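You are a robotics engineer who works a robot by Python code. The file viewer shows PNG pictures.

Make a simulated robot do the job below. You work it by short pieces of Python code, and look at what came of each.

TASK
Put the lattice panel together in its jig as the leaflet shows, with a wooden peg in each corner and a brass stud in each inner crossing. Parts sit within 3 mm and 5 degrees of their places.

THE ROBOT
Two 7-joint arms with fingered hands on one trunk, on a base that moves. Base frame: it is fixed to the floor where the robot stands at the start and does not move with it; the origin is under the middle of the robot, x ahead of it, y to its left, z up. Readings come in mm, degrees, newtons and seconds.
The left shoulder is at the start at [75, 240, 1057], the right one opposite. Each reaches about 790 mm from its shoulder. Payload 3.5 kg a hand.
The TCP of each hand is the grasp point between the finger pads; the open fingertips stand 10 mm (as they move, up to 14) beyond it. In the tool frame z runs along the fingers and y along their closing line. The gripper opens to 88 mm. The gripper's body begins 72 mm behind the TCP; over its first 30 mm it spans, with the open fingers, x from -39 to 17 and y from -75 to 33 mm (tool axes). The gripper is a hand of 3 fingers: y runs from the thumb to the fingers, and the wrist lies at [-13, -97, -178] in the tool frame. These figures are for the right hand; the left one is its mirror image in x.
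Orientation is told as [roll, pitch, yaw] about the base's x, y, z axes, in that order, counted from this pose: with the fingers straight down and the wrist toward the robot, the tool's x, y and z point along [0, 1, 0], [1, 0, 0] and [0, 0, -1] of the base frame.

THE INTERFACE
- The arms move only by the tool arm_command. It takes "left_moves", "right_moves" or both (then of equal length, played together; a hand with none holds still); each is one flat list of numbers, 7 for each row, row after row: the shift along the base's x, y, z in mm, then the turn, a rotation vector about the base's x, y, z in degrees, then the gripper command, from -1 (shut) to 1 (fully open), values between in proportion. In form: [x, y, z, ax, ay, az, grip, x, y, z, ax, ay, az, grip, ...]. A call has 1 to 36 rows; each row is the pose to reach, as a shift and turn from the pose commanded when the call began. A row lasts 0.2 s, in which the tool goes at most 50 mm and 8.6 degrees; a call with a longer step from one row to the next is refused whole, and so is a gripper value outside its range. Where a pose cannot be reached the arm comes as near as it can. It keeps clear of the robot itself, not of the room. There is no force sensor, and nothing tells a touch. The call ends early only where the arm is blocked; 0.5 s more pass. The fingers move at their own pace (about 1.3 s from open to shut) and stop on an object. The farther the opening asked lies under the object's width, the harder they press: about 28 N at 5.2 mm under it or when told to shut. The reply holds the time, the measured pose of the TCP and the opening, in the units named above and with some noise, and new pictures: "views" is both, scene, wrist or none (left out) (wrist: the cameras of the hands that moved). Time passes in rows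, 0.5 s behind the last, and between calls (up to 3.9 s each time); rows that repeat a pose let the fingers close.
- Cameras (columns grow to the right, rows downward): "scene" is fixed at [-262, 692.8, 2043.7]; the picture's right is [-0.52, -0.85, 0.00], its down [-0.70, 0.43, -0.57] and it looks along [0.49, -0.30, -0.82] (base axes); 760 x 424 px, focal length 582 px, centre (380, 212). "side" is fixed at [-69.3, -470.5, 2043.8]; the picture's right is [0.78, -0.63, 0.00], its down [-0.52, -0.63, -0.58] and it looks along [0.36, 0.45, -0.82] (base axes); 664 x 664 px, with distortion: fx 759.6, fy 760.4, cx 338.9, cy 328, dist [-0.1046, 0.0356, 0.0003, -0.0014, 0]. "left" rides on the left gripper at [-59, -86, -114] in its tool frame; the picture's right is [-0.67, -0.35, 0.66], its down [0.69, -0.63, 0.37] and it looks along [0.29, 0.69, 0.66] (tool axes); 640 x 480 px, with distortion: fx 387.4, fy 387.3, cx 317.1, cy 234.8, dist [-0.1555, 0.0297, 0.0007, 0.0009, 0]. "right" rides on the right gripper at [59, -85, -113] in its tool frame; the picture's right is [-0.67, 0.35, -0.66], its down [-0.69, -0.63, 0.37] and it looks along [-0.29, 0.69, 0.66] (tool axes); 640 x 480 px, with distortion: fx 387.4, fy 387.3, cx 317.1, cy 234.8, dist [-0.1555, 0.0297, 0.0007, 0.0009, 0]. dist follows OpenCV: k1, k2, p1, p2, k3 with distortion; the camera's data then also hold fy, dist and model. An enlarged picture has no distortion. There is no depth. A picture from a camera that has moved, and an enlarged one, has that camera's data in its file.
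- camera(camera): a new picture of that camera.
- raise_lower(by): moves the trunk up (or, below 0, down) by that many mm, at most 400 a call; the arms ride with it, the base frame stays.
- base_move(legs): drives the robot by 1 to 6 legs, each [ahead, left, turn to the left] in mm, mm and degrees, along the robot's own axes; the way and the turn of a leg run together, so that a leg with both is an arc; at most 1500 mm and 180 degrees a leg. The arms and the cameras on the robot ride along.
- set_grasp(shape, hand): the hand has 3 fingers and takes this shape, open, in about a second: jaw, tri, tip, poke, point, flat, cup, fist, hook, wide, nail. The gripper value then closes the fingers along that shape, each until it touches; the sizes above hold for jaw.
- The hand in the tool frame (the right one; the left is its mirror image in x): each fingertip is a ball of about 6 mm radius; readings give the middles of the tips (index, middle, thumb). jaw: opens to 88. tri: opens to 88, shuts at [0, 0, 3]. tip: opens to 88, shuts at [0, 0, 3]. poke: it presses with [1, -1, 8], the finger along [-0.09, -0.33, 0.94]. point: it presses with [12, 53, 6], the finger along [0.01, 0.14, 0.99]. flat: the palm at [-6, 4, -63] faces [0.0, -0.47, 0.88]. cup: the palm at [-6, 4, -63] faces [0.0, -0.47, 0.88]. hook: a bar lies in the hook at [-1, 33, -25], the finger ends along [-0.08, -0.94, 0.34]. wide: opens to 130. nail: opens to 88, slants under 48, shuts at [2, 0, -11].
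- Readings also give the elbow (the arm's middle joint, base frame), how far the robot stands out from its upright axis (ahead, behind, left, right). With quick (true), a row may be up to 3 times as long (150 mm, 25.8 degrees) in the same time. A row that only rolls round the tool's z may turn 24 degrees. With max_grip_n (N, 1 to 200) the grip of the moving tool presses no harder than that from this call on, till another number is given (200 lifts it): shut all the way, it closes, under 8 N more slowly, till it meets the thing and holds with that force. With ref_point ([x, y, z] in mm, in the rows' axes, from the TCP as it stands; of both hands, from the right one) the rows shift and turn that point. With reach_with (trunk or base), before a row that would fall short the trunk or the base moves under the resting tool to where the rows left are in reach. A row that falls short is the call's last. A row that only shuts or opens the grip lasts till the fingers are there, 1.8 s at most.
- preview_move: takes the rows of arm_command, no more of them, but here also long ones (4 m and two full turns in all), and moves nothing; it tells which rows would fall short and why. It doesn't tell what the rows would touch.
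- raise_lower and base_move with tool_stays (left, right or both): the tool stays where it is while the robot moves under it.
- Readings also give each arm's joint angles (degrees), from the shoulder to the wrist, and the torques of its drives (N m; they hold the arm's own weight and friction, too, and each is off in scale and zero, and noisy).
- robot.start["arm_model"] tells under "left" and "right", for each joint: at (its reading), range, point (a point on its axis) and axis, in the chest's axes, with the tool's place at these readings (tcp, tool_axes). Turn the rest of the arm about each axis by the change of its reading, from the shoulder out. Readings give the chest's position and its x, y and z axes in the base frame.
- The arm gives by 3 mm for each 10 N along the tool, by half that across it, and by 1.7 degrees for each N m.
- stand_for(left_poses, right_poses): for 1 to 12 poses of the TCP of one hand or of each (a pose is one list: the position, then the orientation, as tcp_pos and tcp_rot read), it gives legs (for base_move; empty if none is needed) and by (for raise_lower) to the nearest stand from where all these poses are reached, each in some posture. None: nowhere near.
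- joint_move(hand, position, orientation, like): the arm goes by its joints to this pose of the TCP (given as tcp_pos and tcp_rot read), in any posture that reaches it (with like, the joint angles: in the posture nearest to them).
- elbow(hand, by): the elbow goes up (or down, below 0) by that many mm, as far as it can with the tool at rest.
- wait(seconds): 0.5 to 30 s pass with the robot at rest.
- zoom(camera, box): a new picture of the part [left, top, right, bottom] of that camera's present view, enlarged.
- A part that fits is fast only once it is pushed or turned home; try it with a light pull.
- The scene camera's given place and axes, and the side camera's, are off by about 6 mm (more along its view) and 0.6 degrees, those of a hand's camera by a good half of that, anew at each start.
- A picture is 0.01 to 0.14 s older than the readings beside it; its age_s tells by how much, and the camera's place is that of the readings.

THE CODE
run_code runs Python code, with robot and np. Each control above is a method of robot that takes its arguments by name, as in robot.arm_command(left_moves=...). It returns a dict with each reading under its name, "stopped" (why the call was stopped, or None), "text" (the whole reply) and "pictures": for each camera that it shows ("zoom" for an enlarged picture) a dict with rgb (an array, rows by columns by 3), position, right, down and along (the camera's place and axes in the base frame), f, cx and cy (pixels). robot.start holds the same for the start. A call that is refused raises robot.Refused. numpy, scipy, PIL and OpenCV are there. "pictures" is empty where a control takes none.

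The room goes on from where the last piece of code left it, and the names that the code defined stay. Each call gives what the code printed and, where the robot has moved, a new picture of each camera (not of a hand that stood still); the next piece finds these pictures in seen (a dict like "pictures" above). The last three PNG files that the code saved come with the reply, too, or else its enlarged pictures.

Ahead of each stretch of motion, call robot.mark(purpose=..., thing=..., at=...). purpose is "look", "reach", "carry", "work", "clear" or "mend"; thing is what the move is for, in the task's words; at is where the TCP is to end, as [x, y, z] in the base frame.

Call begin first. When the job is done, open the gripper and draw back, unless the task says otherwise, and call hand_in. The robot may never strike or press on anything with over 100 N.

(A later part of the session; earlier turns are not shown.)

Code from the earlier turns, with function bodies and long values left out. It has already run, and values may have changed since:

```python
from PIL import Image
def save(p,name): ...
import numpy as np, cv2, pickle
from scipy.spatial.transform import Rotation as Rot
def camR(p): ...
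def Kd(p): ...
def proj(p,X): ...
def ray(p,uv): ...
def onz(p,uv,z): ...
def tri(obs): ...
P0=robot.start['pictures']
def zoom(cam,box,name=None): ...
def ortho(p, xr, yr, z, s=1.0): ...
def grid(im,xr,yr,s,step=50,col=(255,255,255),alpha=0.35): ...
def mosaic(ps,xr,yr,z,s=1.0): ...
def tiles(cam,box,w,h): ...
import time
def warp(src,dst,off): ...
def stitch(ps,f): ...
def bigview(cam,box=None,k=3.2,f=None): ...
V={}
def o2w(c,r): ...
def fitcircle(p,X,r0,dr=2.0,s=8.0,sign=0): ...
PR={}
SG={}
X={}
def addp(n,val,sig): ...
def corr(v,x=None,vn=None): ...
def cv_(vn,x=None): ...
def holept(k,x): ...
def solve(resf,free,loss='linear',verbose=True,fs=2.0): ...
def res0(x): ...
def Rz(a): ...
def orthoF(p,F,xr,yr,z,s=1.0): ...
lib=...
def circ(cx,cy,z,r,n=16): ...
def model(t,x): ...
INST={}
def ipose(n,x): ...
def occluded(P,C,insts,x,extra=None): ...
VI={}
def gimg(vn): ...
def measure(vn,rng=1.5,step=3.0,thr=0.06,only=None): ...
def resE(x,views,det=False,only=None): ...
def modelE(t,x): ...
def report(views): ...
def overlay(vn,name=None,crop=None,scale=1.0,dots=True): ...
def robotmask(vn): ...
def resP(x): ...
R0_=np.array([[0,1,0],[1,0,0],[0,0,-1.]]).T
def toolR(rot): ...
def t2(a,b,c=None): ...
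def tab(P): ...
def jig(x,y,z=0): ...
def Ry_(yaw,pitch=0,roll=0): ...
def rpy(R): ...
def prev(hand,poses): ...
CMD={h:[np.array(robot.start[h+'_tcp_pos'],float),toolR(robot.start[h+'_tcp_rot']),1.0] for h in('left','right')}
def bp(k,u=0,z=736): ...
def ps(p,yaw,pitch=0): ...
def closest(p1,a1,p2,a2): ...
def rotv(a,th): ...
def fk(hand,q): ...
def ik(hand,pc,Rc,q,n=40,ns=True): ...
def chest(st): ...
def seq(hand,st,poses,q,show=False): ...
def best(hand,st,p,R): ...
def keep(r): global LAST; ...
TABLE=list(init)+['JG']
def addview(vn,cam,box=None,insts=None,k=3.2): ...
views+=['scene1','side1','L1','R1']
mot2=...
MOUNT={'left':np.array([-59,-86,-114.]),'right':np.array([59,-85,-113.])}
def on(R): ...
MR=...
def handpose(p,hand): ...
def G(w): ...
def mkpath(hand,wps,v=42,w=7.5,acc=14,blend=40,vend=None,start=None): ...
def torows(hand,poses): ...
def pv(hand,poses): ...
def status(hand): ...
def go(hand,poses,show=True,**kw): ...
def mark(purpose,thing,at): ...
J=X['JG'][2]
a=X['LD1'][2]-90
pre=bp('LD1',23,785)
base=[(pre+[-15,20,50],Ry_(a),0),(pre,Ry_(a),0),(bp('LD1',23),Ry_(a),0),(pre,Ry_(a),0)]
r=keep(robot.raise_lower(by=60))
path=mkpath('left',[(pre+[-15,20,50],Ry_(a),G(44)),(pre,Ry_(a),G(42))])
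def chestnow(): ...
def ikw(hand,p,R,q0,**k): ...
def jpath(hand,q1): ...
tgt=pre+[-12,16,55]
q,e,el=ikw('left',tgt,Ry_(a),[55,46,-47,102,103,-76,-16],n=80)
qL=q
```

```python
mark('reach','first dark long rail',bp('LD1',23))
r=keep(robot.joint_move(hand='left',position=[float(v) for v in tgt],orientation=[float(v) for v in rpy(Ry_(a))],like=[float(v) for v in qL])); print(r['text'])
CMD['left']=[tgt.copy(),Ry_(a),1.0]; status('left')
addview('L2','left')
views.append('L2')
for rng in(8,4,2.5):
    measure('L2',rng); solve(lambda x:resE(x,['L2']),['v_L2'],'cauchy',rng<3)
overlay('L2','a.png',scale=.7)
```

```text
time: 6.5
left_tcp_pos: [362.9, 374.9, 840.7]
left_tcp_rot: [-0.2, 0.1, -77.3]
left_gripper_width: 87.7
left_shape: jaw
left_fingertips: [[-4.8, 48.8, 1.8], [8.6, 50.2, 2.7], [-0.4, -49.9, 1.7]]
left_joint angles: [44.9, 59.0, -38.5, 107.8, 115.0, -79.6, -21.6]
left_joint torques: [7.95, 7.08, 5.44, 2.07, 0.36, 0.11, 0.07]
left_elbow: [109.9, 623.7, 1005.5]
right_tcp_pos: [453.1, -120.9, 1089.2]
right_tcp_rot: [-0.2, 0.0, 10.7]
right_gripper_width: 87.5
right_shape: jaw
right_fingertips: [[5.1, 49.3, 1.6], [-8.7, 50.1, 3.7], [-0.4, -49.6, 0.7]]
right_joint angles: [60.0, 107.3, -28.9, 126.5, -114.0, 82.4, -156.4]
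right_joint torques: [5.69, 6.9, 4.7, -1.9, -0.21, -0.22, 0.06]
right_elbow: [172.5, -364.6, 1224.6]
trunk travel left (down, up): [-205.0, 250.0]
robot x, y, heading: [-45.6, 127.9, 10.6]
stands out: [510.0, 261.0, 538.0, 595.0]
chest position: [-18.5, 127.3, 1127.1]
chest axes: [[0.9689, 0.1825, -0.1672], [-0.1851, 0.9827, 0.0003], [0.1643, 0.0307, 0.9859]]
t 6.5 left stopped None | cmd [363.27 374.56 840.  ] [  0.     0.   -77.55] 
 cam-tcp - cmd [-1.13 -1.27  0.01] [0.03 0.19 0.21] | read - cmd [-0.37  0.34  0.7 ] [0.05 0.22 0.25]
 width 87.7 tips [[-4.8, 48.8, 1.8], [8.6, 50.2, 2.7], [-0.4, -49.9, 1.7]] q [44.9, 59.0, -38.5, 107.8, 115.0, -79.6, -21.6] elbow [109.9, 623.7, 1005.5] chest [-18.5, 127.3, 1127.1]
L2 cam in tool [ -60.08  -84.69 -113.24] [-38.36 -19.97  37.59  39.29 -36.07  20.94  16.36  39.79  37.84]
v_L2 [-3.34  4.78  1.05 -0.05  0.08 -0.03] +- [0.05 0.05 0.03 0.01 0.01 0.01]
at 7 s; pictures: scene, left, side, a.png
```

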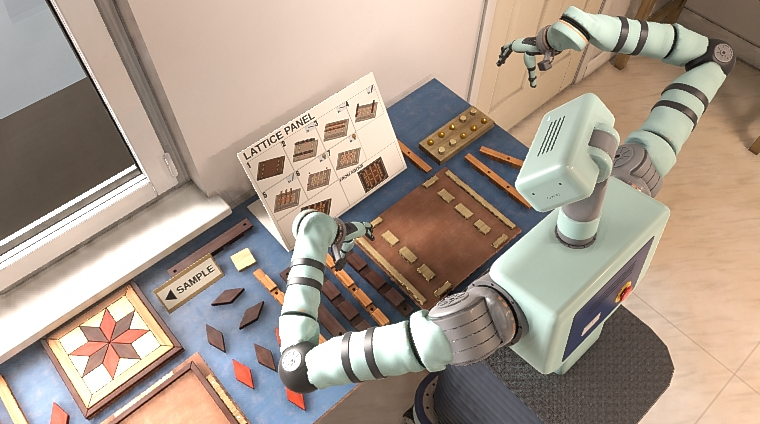

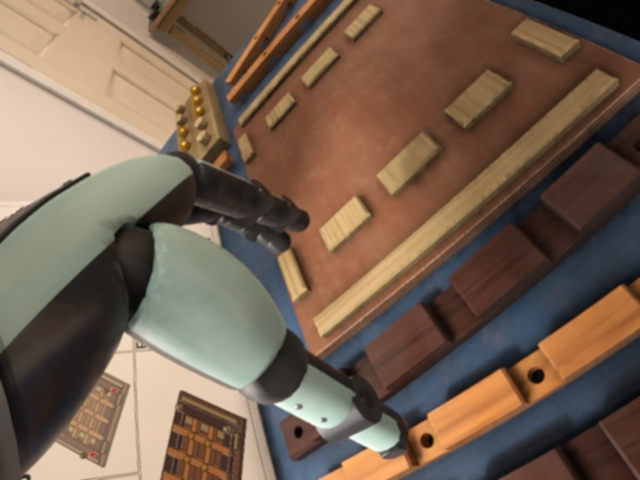

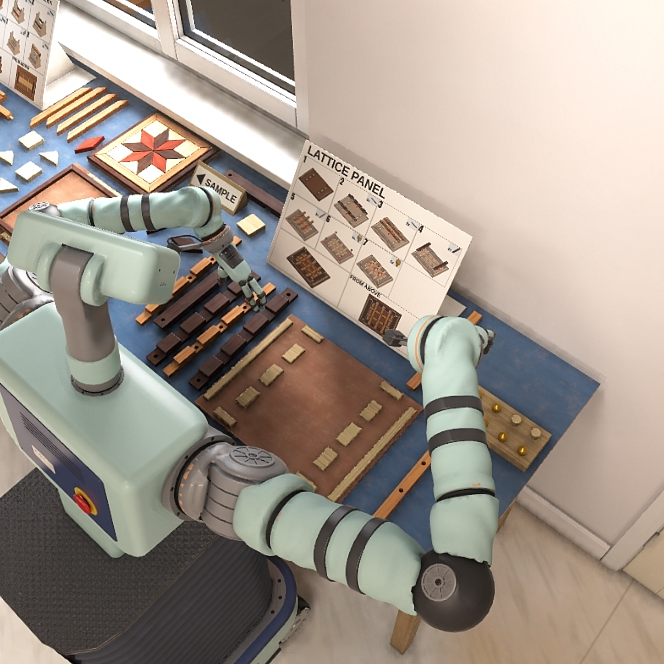

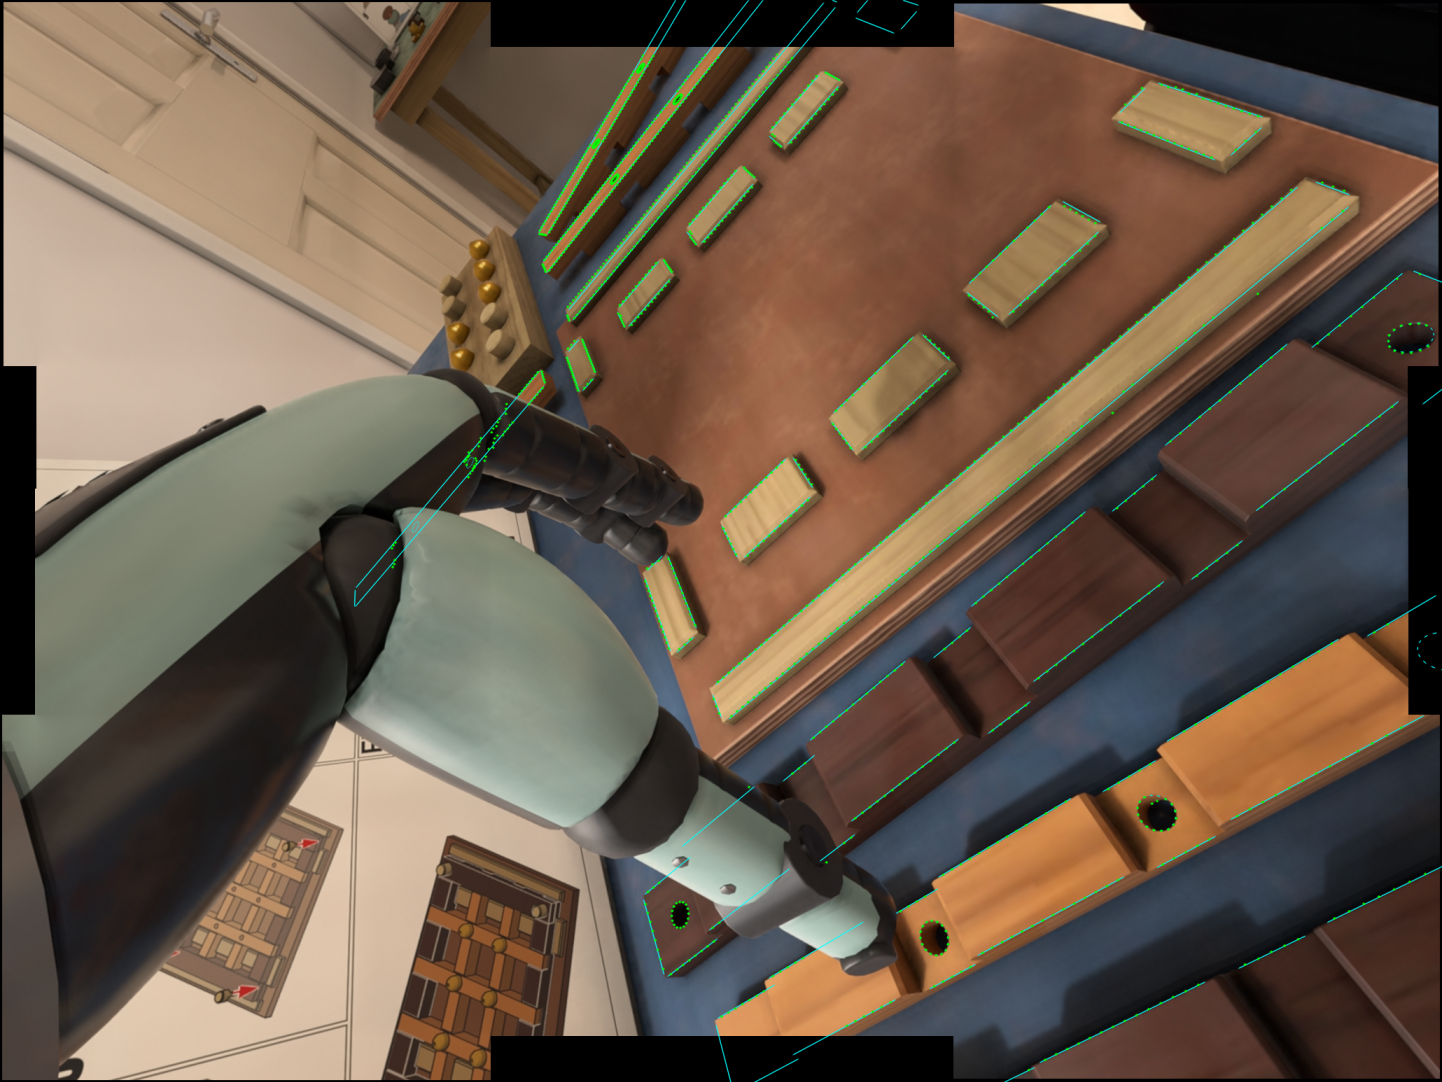

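```python
SG['s'][:]=.1; PR['s'][:]=70
def full(vs=None,rngs=(1.5,1.0),show=None):
    vs=vs or views
    for rng in rngs:
        for vn in vs: measure(vn,rng)
        sol=solve(lambda x:np.r_[resE(x,vs),resP(x)],list(X),'cauchy',False)
    return sol
def pr(*ks):
    for k in ks: print(k,X[k])
t=time.time(); sol=solve(lambda x:np.r_[resE(x,views),resP(x)],list(X),'cauchy',False)
for vn in views: measure(vn,1.0)
sol=solve(lambda x:np.r_[resE(x,views),resP(x)],list(X),'cauchy',True); print(time.time()-t)
report(['L2'])
overlay('L2','a.png',crop=(1150,80,1900,600),scale=1.8,dots=True)
z=zoom('left',[430,50,540,132],'b.png')
```

```text
cam_scene [ 0.33  3.42  2.4  -0.68  0.1  -0.46] +- [1.2  1.14 1.91 0.01 0.06 0.08]
cam_side [ 0.49 -1.01 -3.86 -0.11  0.01 -0.23] +- [1.63 1.23 2.06 0.01 0.06 0.08]
cam_left [ 1.52  0.64  3.95 -0.11 -0.36 -0.43] +- [1.22 0.88 1.28 0.08 0.06 0.08]
cam_right [ -1.54  -0.15 -10.18   0.37   0.04  -0.03] +- [1.35 1.22 1.51 0.09 0.08 0.09]
zt [721.95] +- [1.84]
T [20.18] +- [0.05]
s [70.01] +- [0.08]
zp [755.73] +- [1.84]
LD1 [349.15 355.47  12.56] +- [0.64 0.66 0.1 ]
LD2 [312.82 453.59   9.8 ] +- [0.65 0.65 0.1 ]
CD1 [336.44 511.45  10.19] +- [0.69 0.68 0.1 ]
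LL1 [322.39 406.14   8.93] +- [0.63 0.65 0.1 ]
LL2 [343.36 561.46  11.5 ] +- [0.73 0.7  0.1 ]
CD2 [611.54 665.1  100.42] +- [0.95 1.02 0.1 ]
CL1 [ 405.57 -106.37   11.39] +- [1.06 0.9  0.1 ]
CL2 [ 421.32 -196.53   32.43] +- [1.19 0.98 0.1 ]
CL3 [650.26  62.69  10.47] +- [0.97 1.07 0.1 ]
P1 [568.1 -24.2] +- [1.05 1.03]
P2 [576.31 -68.37] +- [1.09 1.05]
P3 [ 637.13 -148.58] +- [1.23 1.17]
P4 [ 645.37 -192.82] +- [1.3  1.21]
w [29.85 20.21] +- [0.04 0.03]
rh [4.18] +- [0.01]
hj [10.99] +- [1.67]
jd [  0.73   2.55   9.44 103.12  12.91 105.01  24.9   16.23 125.07] +- [0.02 0.09 1.66 0.12 0.03 0.13 0.06 0.03 0.16]
JG [352.03 138.85  10.59] +- [0.75 0.72 0.1 ]
v_L0 [ 0.95 -0.13 -0.07 -0.01 -0.04  0.1 ] +- [0.46 0.49 0.46 0.05 0.05 0.05]
v_R0 [-0.27  0.6   0.04  0.05 -0.02 -0.02] +- [0.56 0.56 0.56 0.06 0.07 0.06]
v_L1 [-0.54 -0.23  0.13  0.03 -0.06 -0.12] +- [0.49 0.52 0.48 0.05 0.05 0.05]
v_R1 [ 0.15 -0.62 -0.59 -0.01  0.02  0.02] +- [0.56 0.54 0.55 0.06 0.07 0.06]
v_L2 [-0.3   0.41  0.15 -0.03  0.07 -0.02] +- [0.58 0.64 0.57 0.05 0.05 0.05]
17.480919361114502
L2 LD1:164/0.04 LD2:27/0.05 LL1:125/0.05 CL1:163/0.18 CL2:145/0.17 CL3:45/0.23 JG:633/0.23
at 7 s; pictures: a.png, b.png
```

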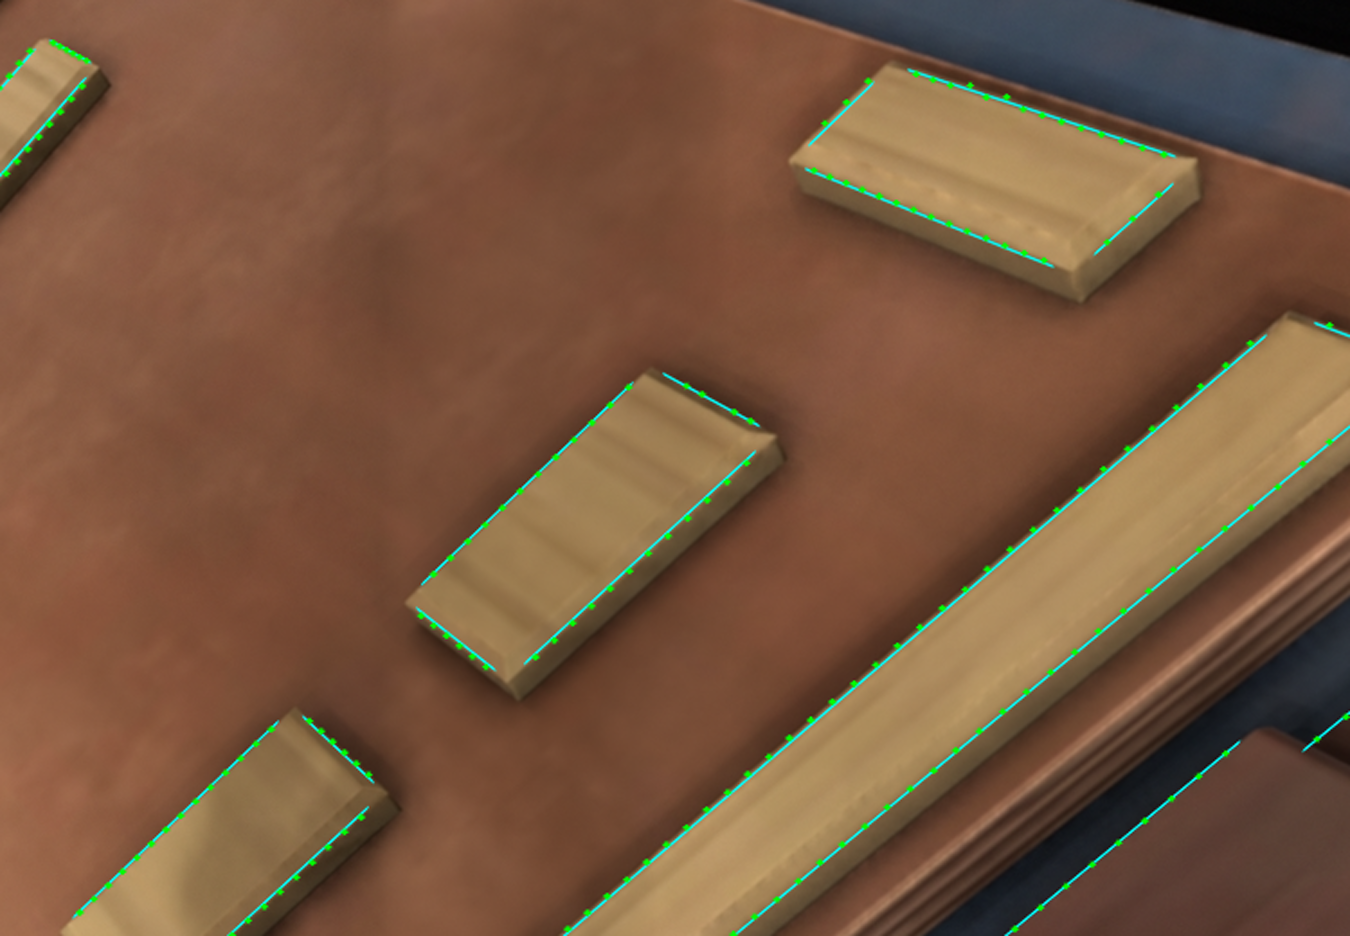

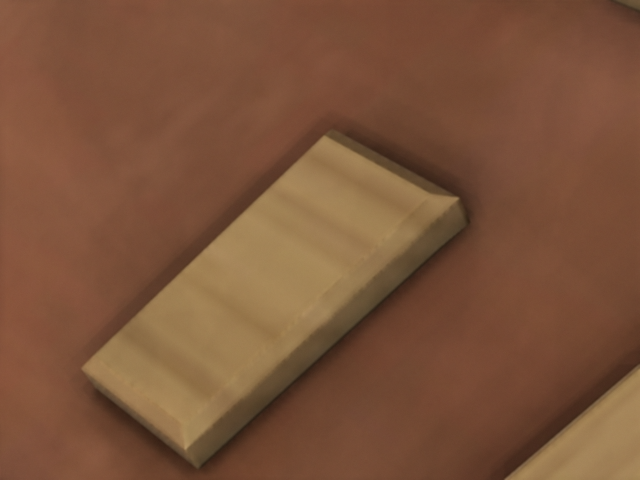

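```python
for c in('left','right'): SG['cam_'+c][:3]=[1.8,1.8,8]
for c in('scene','side'): SG['cam_'+c][:3]=[4,4,12]
sol=solve(lambda x:np.r_[resE(x,views),resP(x)],list(X),'cauchy',False); pr('cam_scene','cam_side','cam_left','cam_right','zt','LD1','JG')
a=X['LD1'][2]-90; J=X['JG'][2]
path=mkpath('left',[(bp('LD1',23,795),Ry_(a),G(46)),(bp('LD1',23,768),Ry_(a),G(42))],v=30,acc=8)
print(len(path))
go('left',path)
addview('L3','left',[200,100,640,480]); views.append('L3')
for rng in(3,1.5):
    measure('L3',rng); solve(lambda x:resE(x,['L3']),['v_L3'],'cauchy',rng<3)
def drawtips(vn,im,off=(0,0),scale=1):
    c=corr(V[vn]); p,R=handpose(V[vn],V[vn]['cam'])
    for t in V[vn]['tips']:
        P=p+R@t; uv=(proj(c,P)-off)*scale; r=6*c['f']/np.linalg.norm(P-c['position'])*scale
        cv2.circle(im,tuple(uv.astype(int)),int(r),(255,0,255),1,cv2.LINE_AA)
    return im
Image.fromarray(drawtips('L3',overlay('L3'))).save('a.png')
```

```text
cam_scene [-0.35  2.34  0.66 -0.68  0.15 -0.39]
cam_side [-1.06 -1.85 -5.77 -0.11  0.05 -0.16]
cam_left [ 0.13 -0.16  2.43 -0.06 -0.33 -0.37]
cam_right [ -0.54  -0.31 -12.77   0.31   0.08   0.02]
zt [724.33]
LD1 [348.79 355.3   12.47]
JG [351.35 138.74  10.51]
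6
NOTE ["left joints allow a turn about the tool's z of: [210.0, -150.0]"]
t 8.2 left stopped None | cmd [371.24 360.27 768.  ] [  0.     0.   -77.53] 
 cam-tcp - cmd [ 0.25 -0.5   0.03] [0.04 0.24 0.16] | read - cmd [0.06 0.93 1.6 ] [0.05 0.22 0.23]
 width 37.5 tips [[-5.1, 23.6, 2.7], [9.0, 25.6, 2.9], [-0.4, -23.2, 1.8]] q [41.2, 50.9, -41.7, 99.7, 106.6, -75.3, -28.6] elbow [112.8, 596.7, 964.5] chest [-18.4, 127.2, 1127.1]
L3 cam in tool [ -58.96  -84.64 -112.45] [-38.39 -20.    37.55  39.29 -36.06  20.96  16.31  39.79  37.87]
v_L3 [ 0.28 -1.23  0.06 -0.05  0.07 -0.04] +- [0.07 0.08 0.04 0.02 0.02 0.01]
at 8 s; pictures: scene, left, side, a.png
```

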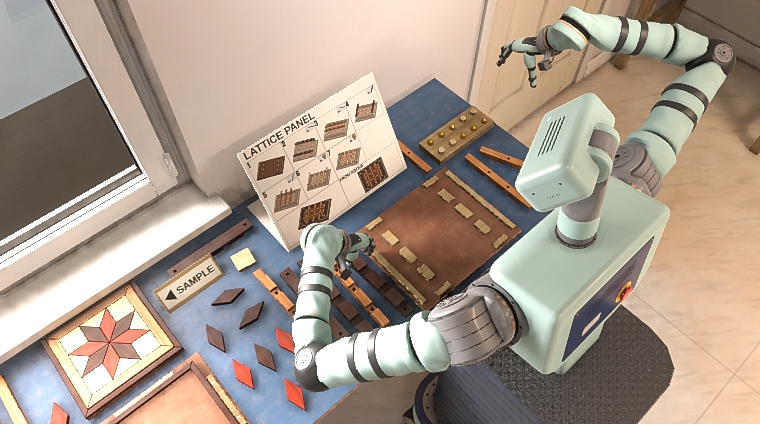

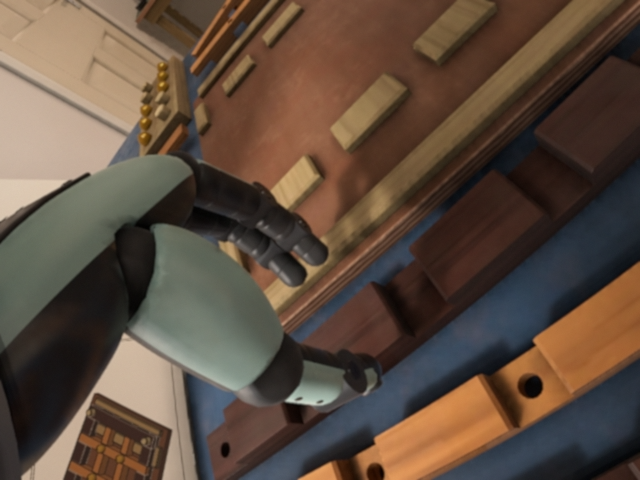

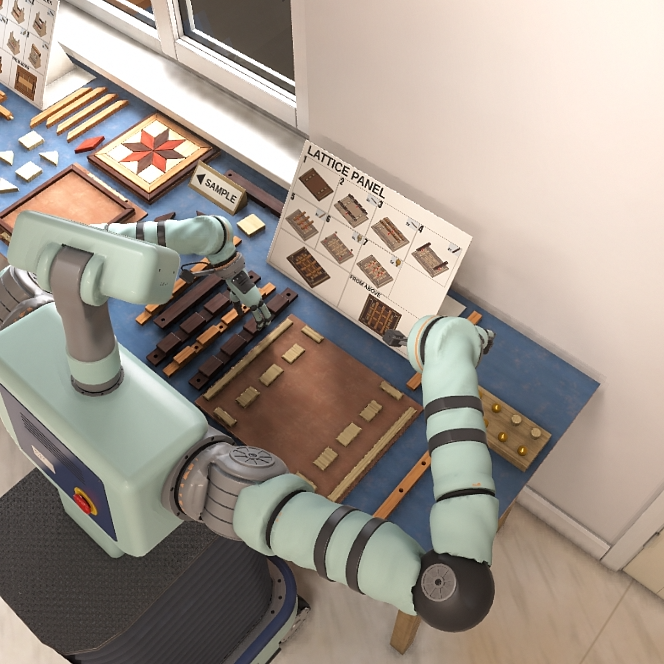

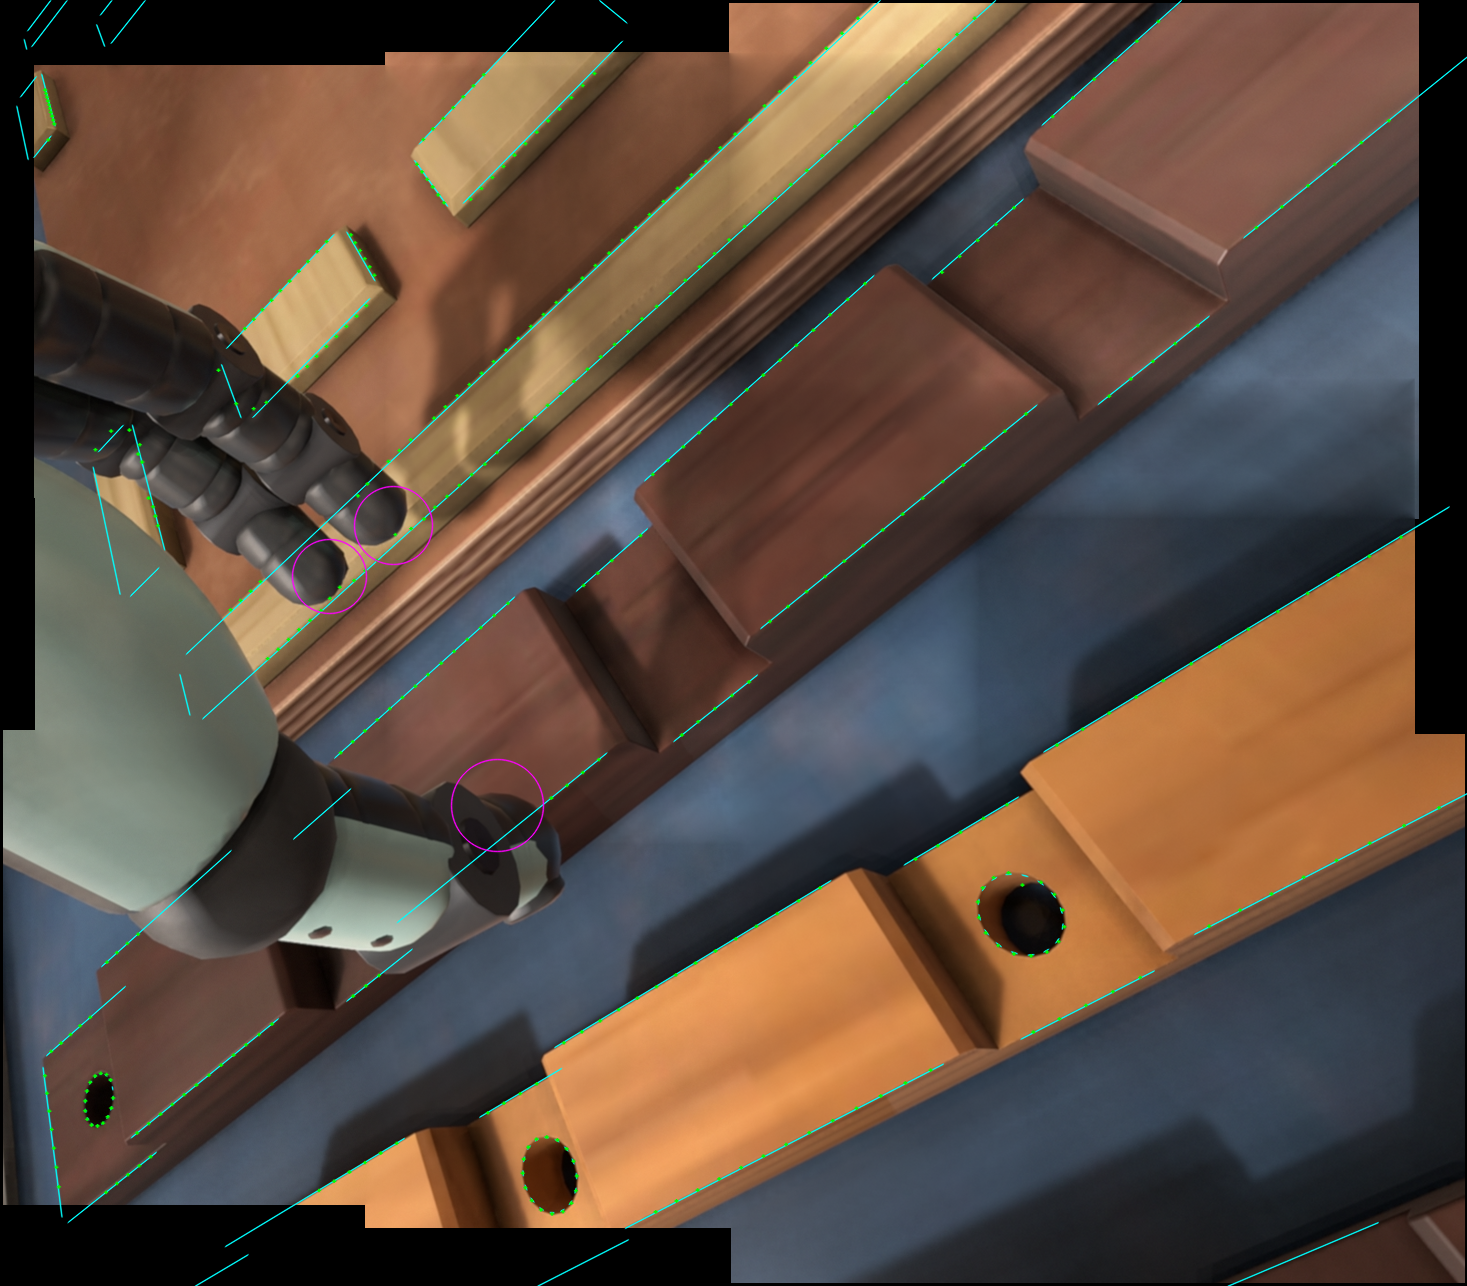

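```python
def truepose(vn):
    h=V[vn]['cam']; x=dict(X); x['cam_'+h]=np.zeros(6); return handpose(corr(V[vn],x,vn),h)
def err(vn,cmd=None):
    h=V[vn]['cam']; c=cmd or CMD[h]; p,R=truepose(vn)
    return p-c[0],Rot.from_matrix(R@c[1].T).as_rotvec(degrees=True)
sol=solve(lambda x:np.r_[resE(x,views),resP(x)],list(X),'cauchy',False); pr('cam_left','zt','LD1','JG','v_L0','v_L1','v_L2','v_L3')
print(err('L2',[tgt,Ry_(-77.55)]),err('L3'))
print(robot.preview_move(left_moves=[0,0,0,0,0,0,CMD['left'][2]])['text'])
z=zoom('left',[250,200,450,420],'a.png')
z2=zoom('side',[215,265,305,355],'b.png')
z3=zoom('scene',[300,215,420,290],'c.png')
```

```text
cam_left [ 0.2  -0.34  2.96 -0.06 -0.31 -0.38]
zt [723.86]
LD1 [349.25 355.25  12.46]
JG [351.79 138.64  10.51]
v_L0 [ 0.97  0.03 -0.22 -0.   -0.06  0.11]
v_L1 [-0.63 -0.17  0.2   0.04 -0.08 -0.1 ]
v_L2 [-0.44  0.71  0.04 -0.02  0.05 -0.01]
v_L3 [ 0.14 -0.61 -0.   -0.02  0.05 -0.03]
(array([-0.5 , -0.76, -0.09]), array([0.07, 0.23, 0.21])) (array([-0.25, -0.86,  0.06]), array([0.07, 0.3 , 0.18]))
every row is in reach
left fingertips at the last pose, as now bent (base frame): [[372.0, 336.0, 765.0], [385.0, 338.0, 765.0], [366.0, 383.0, 766.0]]
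at 8 s; pictures: scene, side, a.png, b.png, c.png
```

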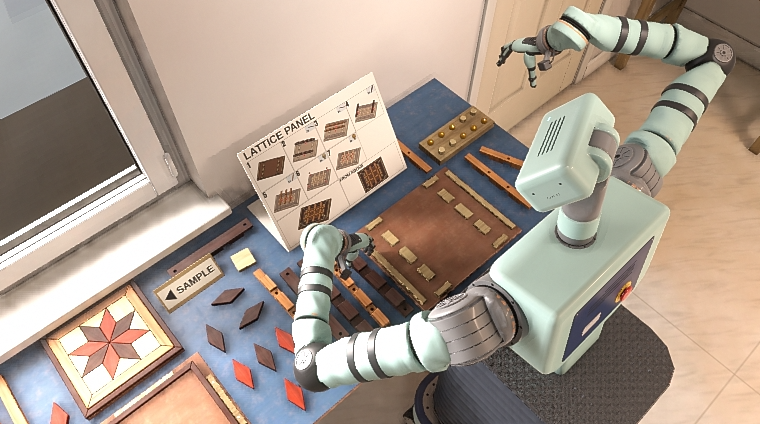

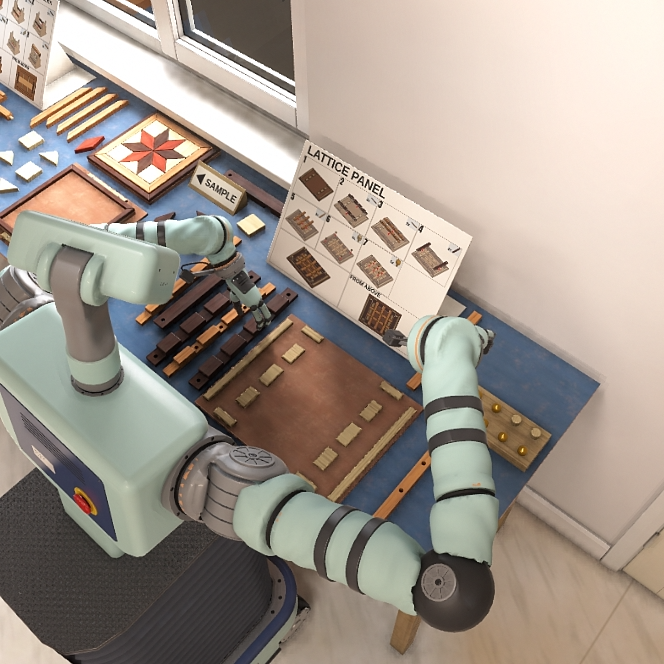

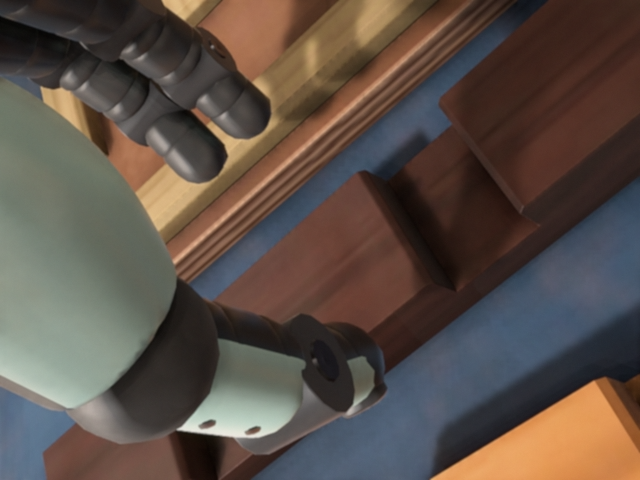

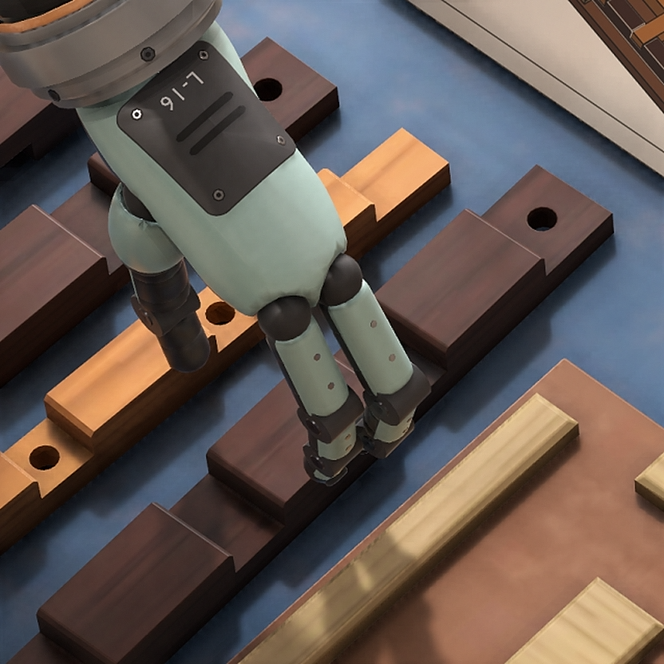

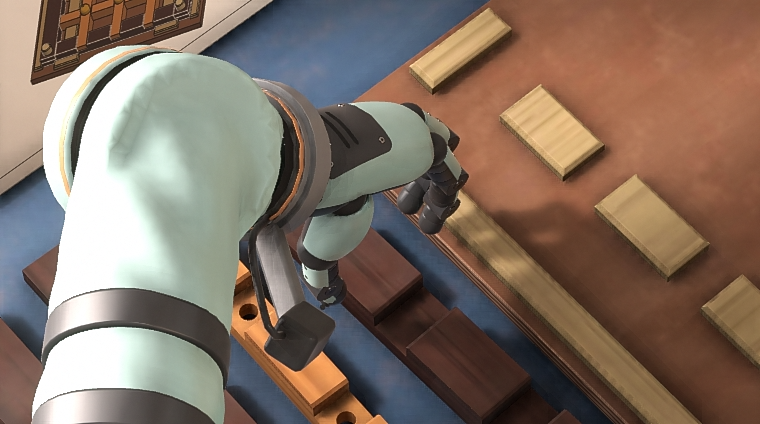

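```python
EP={'left':err('L3')}
def comp(hand,p,R):
    e,w=EP[hand]; return np.array(p)-e,Rot.from_rotvec(-w,degrees=True).as_matrix()@R
zt=X['zt'][0]; a=X['LD1'][2]-90
p,R=comp('left',bp('LD1',22,zt+14.5),Ry_(a))
path=mkpath('left',[(p,R,G(47))],v=12,acc=6)
path=[(q[0],q[1],G(47)) for q in path]
path+=[(p,R,-1.0)]
print(len(path))
go('left',path)
addview('L4','left',[200,60,640,480])
VI['L4']=[k for k in TABLE if k!='LD1']
for rng in(2,1.2):
    measure('L4',rng); solve(lambda x:resE(x,['L4']),['v_L4'],'cauchy',rng<2)
print(err('L4'))
VI['L4']=TABLE
Image.fromarray(drawtips('L4',overlay('L4'))).save('a.png')
z2=zoom('side',[215,265,305,355],'b.png')
```

```text
6
NOTE ["left joints allow a turn about the tool's z of: [210.0, -150.0]"]
t 11.2 left stopped None | cmd [370.98 360.86 738.3 ] [  0.27  -0.13 -77.72] 
 cam-tcp - cmd [-0.18 -1.82  0.63] [-0.23  0.18 -0.22] | read - cmd [-0.18 -0.46  0.2 ] [-0.11  0.16 -0.28]
 width 22.4 tips [[-2.0, 17.8, 3.3], [9.3, 17.9, 3.2], [-0.7, -19.3, 1.7]] q [38.9, 48.4, -42.1, 96.0, 104.7, -73.4, -33.8] elbow [104.0, 588.6, 949.1] chest [-18.4, 127.1, 1127.1]
L4 cam in tool [ -59.28  -84.83 -114.3 ] [-38.44 -19.85  37.57  39.2  -36.11  21.04  16.39  39.82  37.8 ]
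v_L4 [ 2.23  0.72 -0.68  0.01 -0.2   0.02] +- [0.09 0.1  0.06 0.03 0.03 0.02]
(array([-1.31, -0.55, -0.32]), array([-0.33,  0.01, -0.17]))
at 11 s; pictures: scene, left, side, a.png, b.png
```

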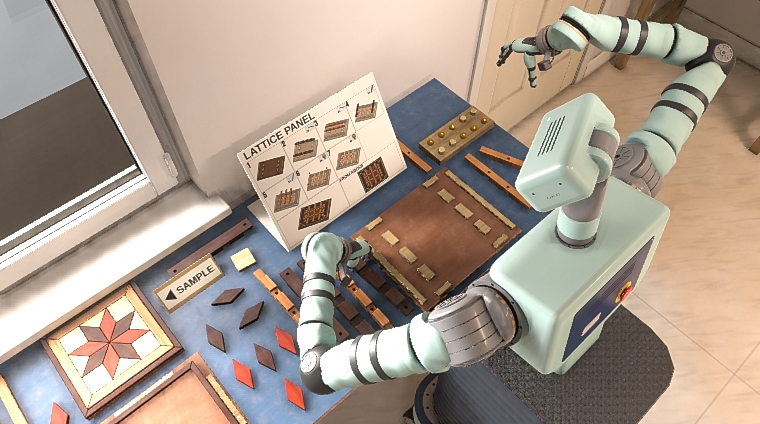

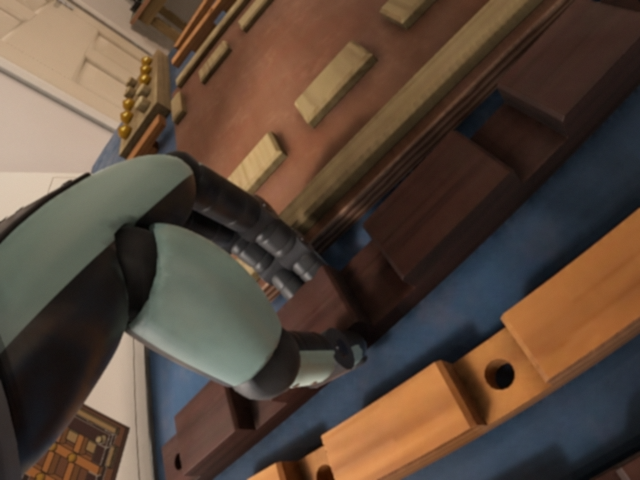

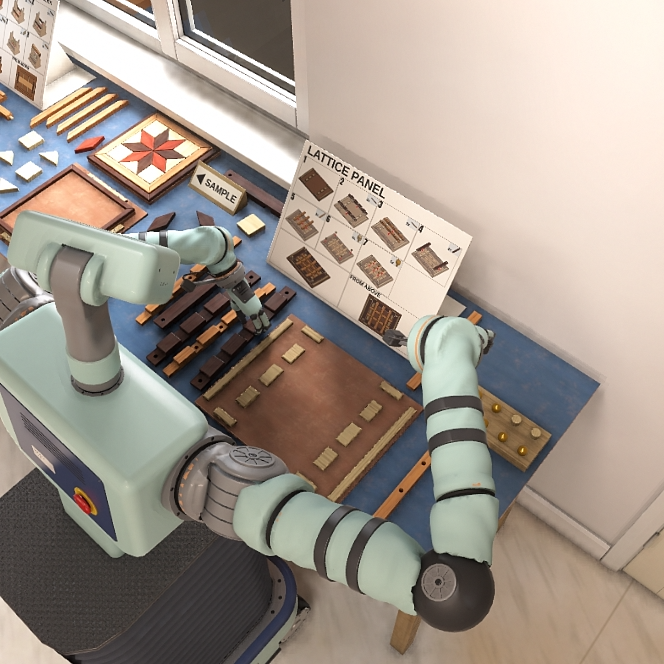

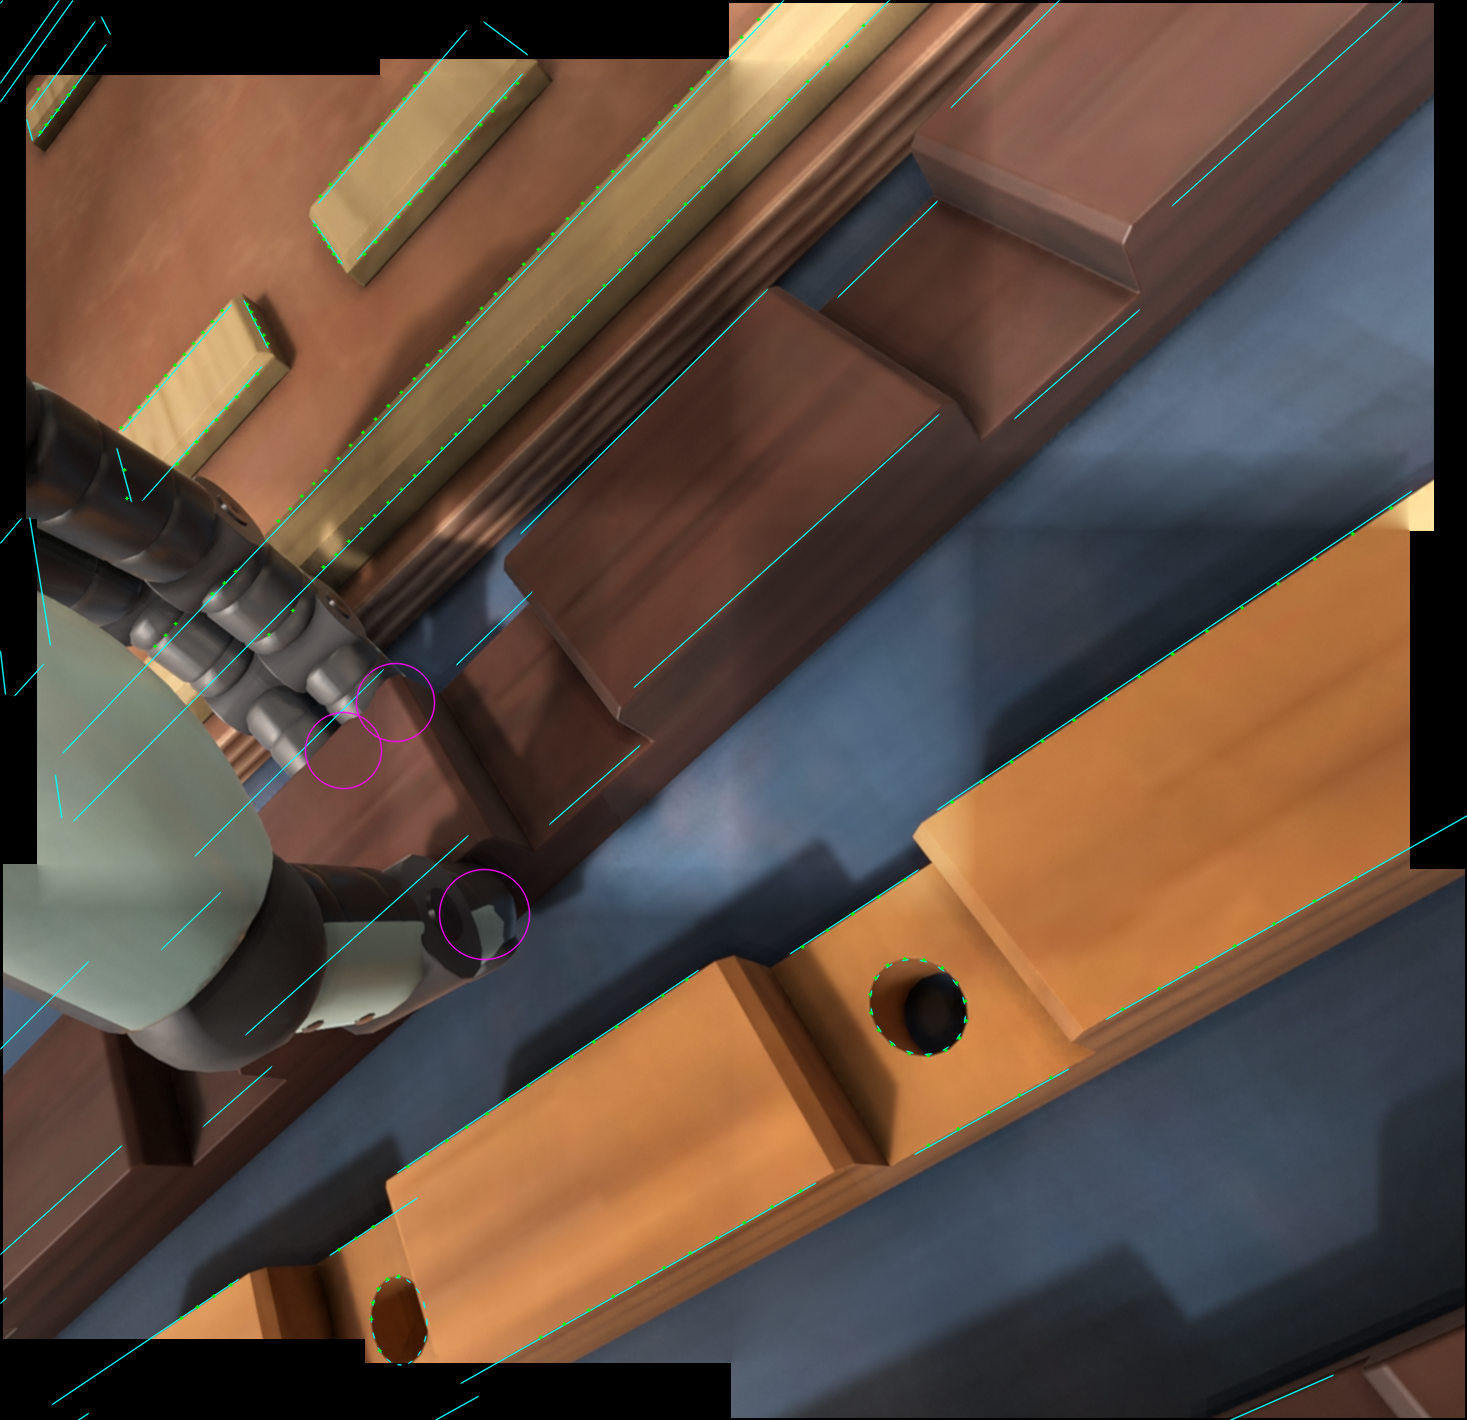

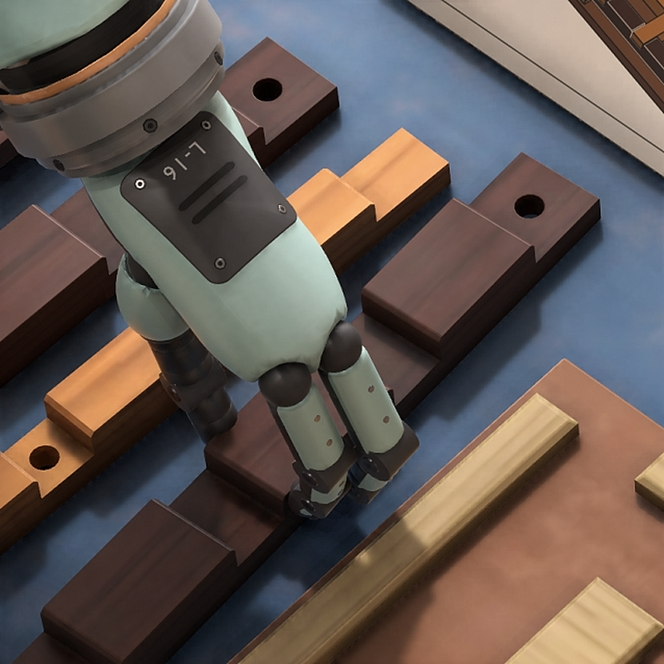

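```python
lib=lib.replace("c,ch,hb,yi,hwi,yo,hlo,wo,xs=x['jd']","c,ch,hb,yi,hwi,yo,hlo,wo,xs,chh=x['jd']").replace("((0,hb-ch,'s'),(ch,hb,'t'))","((0,hb-ch,'s'),(chh,hb,'t'),(0,0,'b'))")
lib=lib.replace("B.append([a+ch*.7,y0+ch*.7,0,b-ch*.7,y1-ch*.7,hb-ch*.4])","B.append([a+chh*.7,y0+chh*.7,0,b-chh*.7,y1-chh*.7,hb-ch*.4])")
lib=lib.replace("""            if Kk[i][0] in 'st':
                nl=np.array([[-1,0,1],[1,0,1],[0,-1,1],[0,1,1]][int(Kk[i][1])])/2**.5""","""            if Kk[i][0] in 'stb':
                nl=np.array([[-1,0,1],[1,0,1],[0,-1,1],[0,1,1]][int(Kk[i][1])])*np.array([X['jd'][1],X['jd'][1],X['jd'][9] if Kk[i][0]!='b' else 0]); nl=nl/np.linalg.norm(nl)""")
lib=lib.replace("                if Kk[i][0]=='s' and dd<0.0: continue","                if Kk[i][0]=='b' and dd<0.35: continue\n                if Kk[i][0]=='s' and dd<0.0: continue")
lib=lib.replace("INST={}   # name -> (type, level)","").replace("VI={}; MEAS={}","")
exec(lib)
jd=X['jd'].copy(); addp('jd',np.r_[jd[0],2.5,jd[2]-1,jd[3:],2.0],[.5,1,3,2,1,2,1,1,2,1]); X['hj']=X['hj']+1
VI['L4']=[k for k in TABLE if k!='LD1']; views.append('L4')
t=time.time(); sol=full(rngs=(1.5,1.0,.8)); print(time.time()-t); pr('cam_left','cam_right','zt','hj','jd','JG','T','w','s','v_L0','v_L1','v_L2','v_L3','v_L4'); report(views)
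```

```text
43.00148844718933
cam_left [ 0.5  -0.69  2.74 -0.06 -0.34 -0.37]
cam_right [ -0.31  -0.21 -12.41   0.3    0.09   0.02]
zt [724.34]
hj [12.56]
jd [  0.69   2.02   7.32 103.09  12.84 104.91  24.92  16.22 124.99   1.77]
JG [351.71 138.22  10.51]
T [20.17]
w [29.83 20.17]
s [69.96]
v_L0 [ 0.81 -0.06 -0.32  0.   -0.02  0.1 ]
v_L1 [-0.74 -0.25  0.11  0.04 -0.04 -0.11]
v_L2 [-1.04  0.57  0.35 -0.01  0.08 -0.02]
v_L3 [-0.46 -0.81  0.27 -0.02  0.07 -0.03]
v_L4 [ 1.5   0.44 -0.4  -0.02 -0.13  0.02]
scene0 LD1:111/0.09 LD2:84/0.08 CD1:156/0.05 LL1:73/0.09 LL2:221/0.05 CD2:203/0.13 CL1:184/0.06 CL2:198/0.05 CL3:112/0.08 JG:715/0.33
side0 LD1:66/0.09 LD2:84/0.08 CD1:81/0.06 LL1:46/0.08 LL2:127/0.07 CD2:176/0.09 CL1:198/0.06 CL2:198/0.03 CL3:198/0.06 JG:441/0.10
L0 LD1:131/0.06 LD2:151/0.06 CD1:157/0.05 LL1:170/0.09 LL2:167/0.11 CD2:110/0.14 JG:123/0.15
R0 CL2:78/0.11 CL3:32/0.02
scene1 LD1:213/0.07 LD2:198/0.05 CD1:174/0.04 LL1:221/0.09 LL2:87/0.05 CD2:204/0.13 CL1:80/0.06 CL2:43/0.04 CL3:112/0.07 JG:737/0.24
side1 LD1:210/0.07 LD2:181/0.05 CD1:111/0.07 LL1:218/0.05 LL2:86/0.05 CD2:174/0.12 CL1:106/0.07 CL3:83/0.05 JG:729/0.20
L1 LD1:78/0.09 LD2:114/0.06 CD1:174/0.05 LL1:92/0.07 LL2:219/0.11 CD2:133/0.16
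R1 CL1:162/0.02 CL2:126/0.02 CL3:198/0.05 JG:139/0.08
L2 LD1:164/0.03 LD2:27/0.04 LL1:126/0.03 CL1:163/0.19 CL2:145/0.18 CL3:50/0.24 JG:900/0.29
L3 LD1:128/0.03 LL1:99/0.06 JG:251/0.16
L4 LL1:86/0.10 JG:227/0.21
at 11 s; pictures: none, as the robot has not moved
```

```python
lib3=r'''
NV=[10]
def boxof(cam,pts,m=8):
    uv=proj(corr(dict(P0[cam],cam=cam)),pts); H,W=P0[cam]['rgb'].shape[:2]
    return [int(max(0,uv[:,0].min()-m)),int(max(0,uv[:,1].min()-m)),int(min(W,uv[:,0].max()+m)),int(min(H,uv[:,1].max()+m))]
def setfree(n,R,o,sig=(5,5,5,3,3,3)):
    e=Rot.from_matrix(R).as_euler('ZYX',degrees=True); addp(n,np.r_[o,e[2],e[1],e[0]],sig)
STATIC=list(TABLE); HELD={}
def look(hand,held=None,guess=None,box=None,fixed=('scene','side'),rng0=4,save=True):
    """new hand view (+ fixed views); fits the view's pose and the held bar's pose"""
    NV[0]+=1; k=NV[0]; vn=hand[0].upper()+str(k)
    import io,contextlib
    with contextlib.redirect_stdout(io.StringIO()): addview(vn,hand,box or ([130,0,640,480] if hand=='left' else [0,0,510,480]),STATIC)
    V[vn]['cmd']=[np.array(CMD[hand][0]),CMD[hand][1].copy()]
    n=None
    if held:
        n='%s_%d'%(held,k); INST[n]=(held[:2],'free'); p,R=truepose(vn)
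        if guess is None: Rb,ob=HELD[hand]; guess=(R@Rb,p+R@ob)
        setfree(n,*guess); VI[vn].append(n)
    for rng in(2.5,1.2,.8):
        measure(vn,rng,only=STATIC); solve(lambda x:resE(x,[vn],only=STATIC),['v_'+vn],'cauchy',False)
    e=err(vn); EP[hand]=e; print(vn,'hand err',e[0],e[1],'v',X['v_'+vn]); vs=[vn]
    if held:
        for cam in fixed:
            R,o=ipose(n,X); f=cam+str(k); addview(f,cam,boxof(cam,modelE(held[:2],X).reshape(-1,3)@R.T+o),STATIC+[n],k=4); vs.append(f)
        for rng in(rng0,rng0*.7,rng0*.45,1.2,.7):
            for v in vs: measure(v,rng,only=[n])
            solve(lambda x:resE(x,vs,only=[n]),[n],'cauchy',False,fs=2.0*max(1,rng))
        p,R=truepose(vn); Rb,ob=ipose(n,X); HELD[hand]=(R.T@Rb,R.T@(ob-p))
        print(n,X[n],'in jig',tab(ob),'yaw-J %.2f'%(X[n][5]-X['JG'][2]),'| in hand',HELD[hand][1],Rot.from_matrix(R0_@HELD[hand][0]).as_euler('ZYX',degrees=True))
    report(vs)
    if save:
        overlay(vn,'a.png',scale=.7)
        for f,nm in zip(vs[1:],'bc'): overlay(f,nm+'.png')
    for v in vs: V[v].pop('g',None)
    return vn,n
'''
exec(lib3)
STATIC.remove('LD1')
g=ipose('LD1',X); c=bp('LD1',22,zt); g=(Rz(1.5)@g[0],c+Rz(1.5)@(g[1]-c))
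vn,n=look('left','LD1',g)
```

```text
L11 hand err [-0.98 -0.92 -0.02] [-0.17  0.23 -0.21] v [ 0.99  0.38 -0.46 -0.04  0.07 -0.02]
LD1_11 [350.33 356.26 724.22   0.03   0.01  14.4 ] in jig [ 38.4  214.63 724.22] yaw-J 3.90 | in hand [-20.01  -0.57  14.06] [92.33  0.01  0.27]
L11 LL1:88/0.08 CL1:90/0.15 CL2:67/0.15 CL3:39/0.17 JG:524/0.31 LD1_11:122/0.04
scene11 LD1_11:119/0.23
side11 LD1_11:182/0.06
at 11 s; pictures: a.png, b.png, c.png
```

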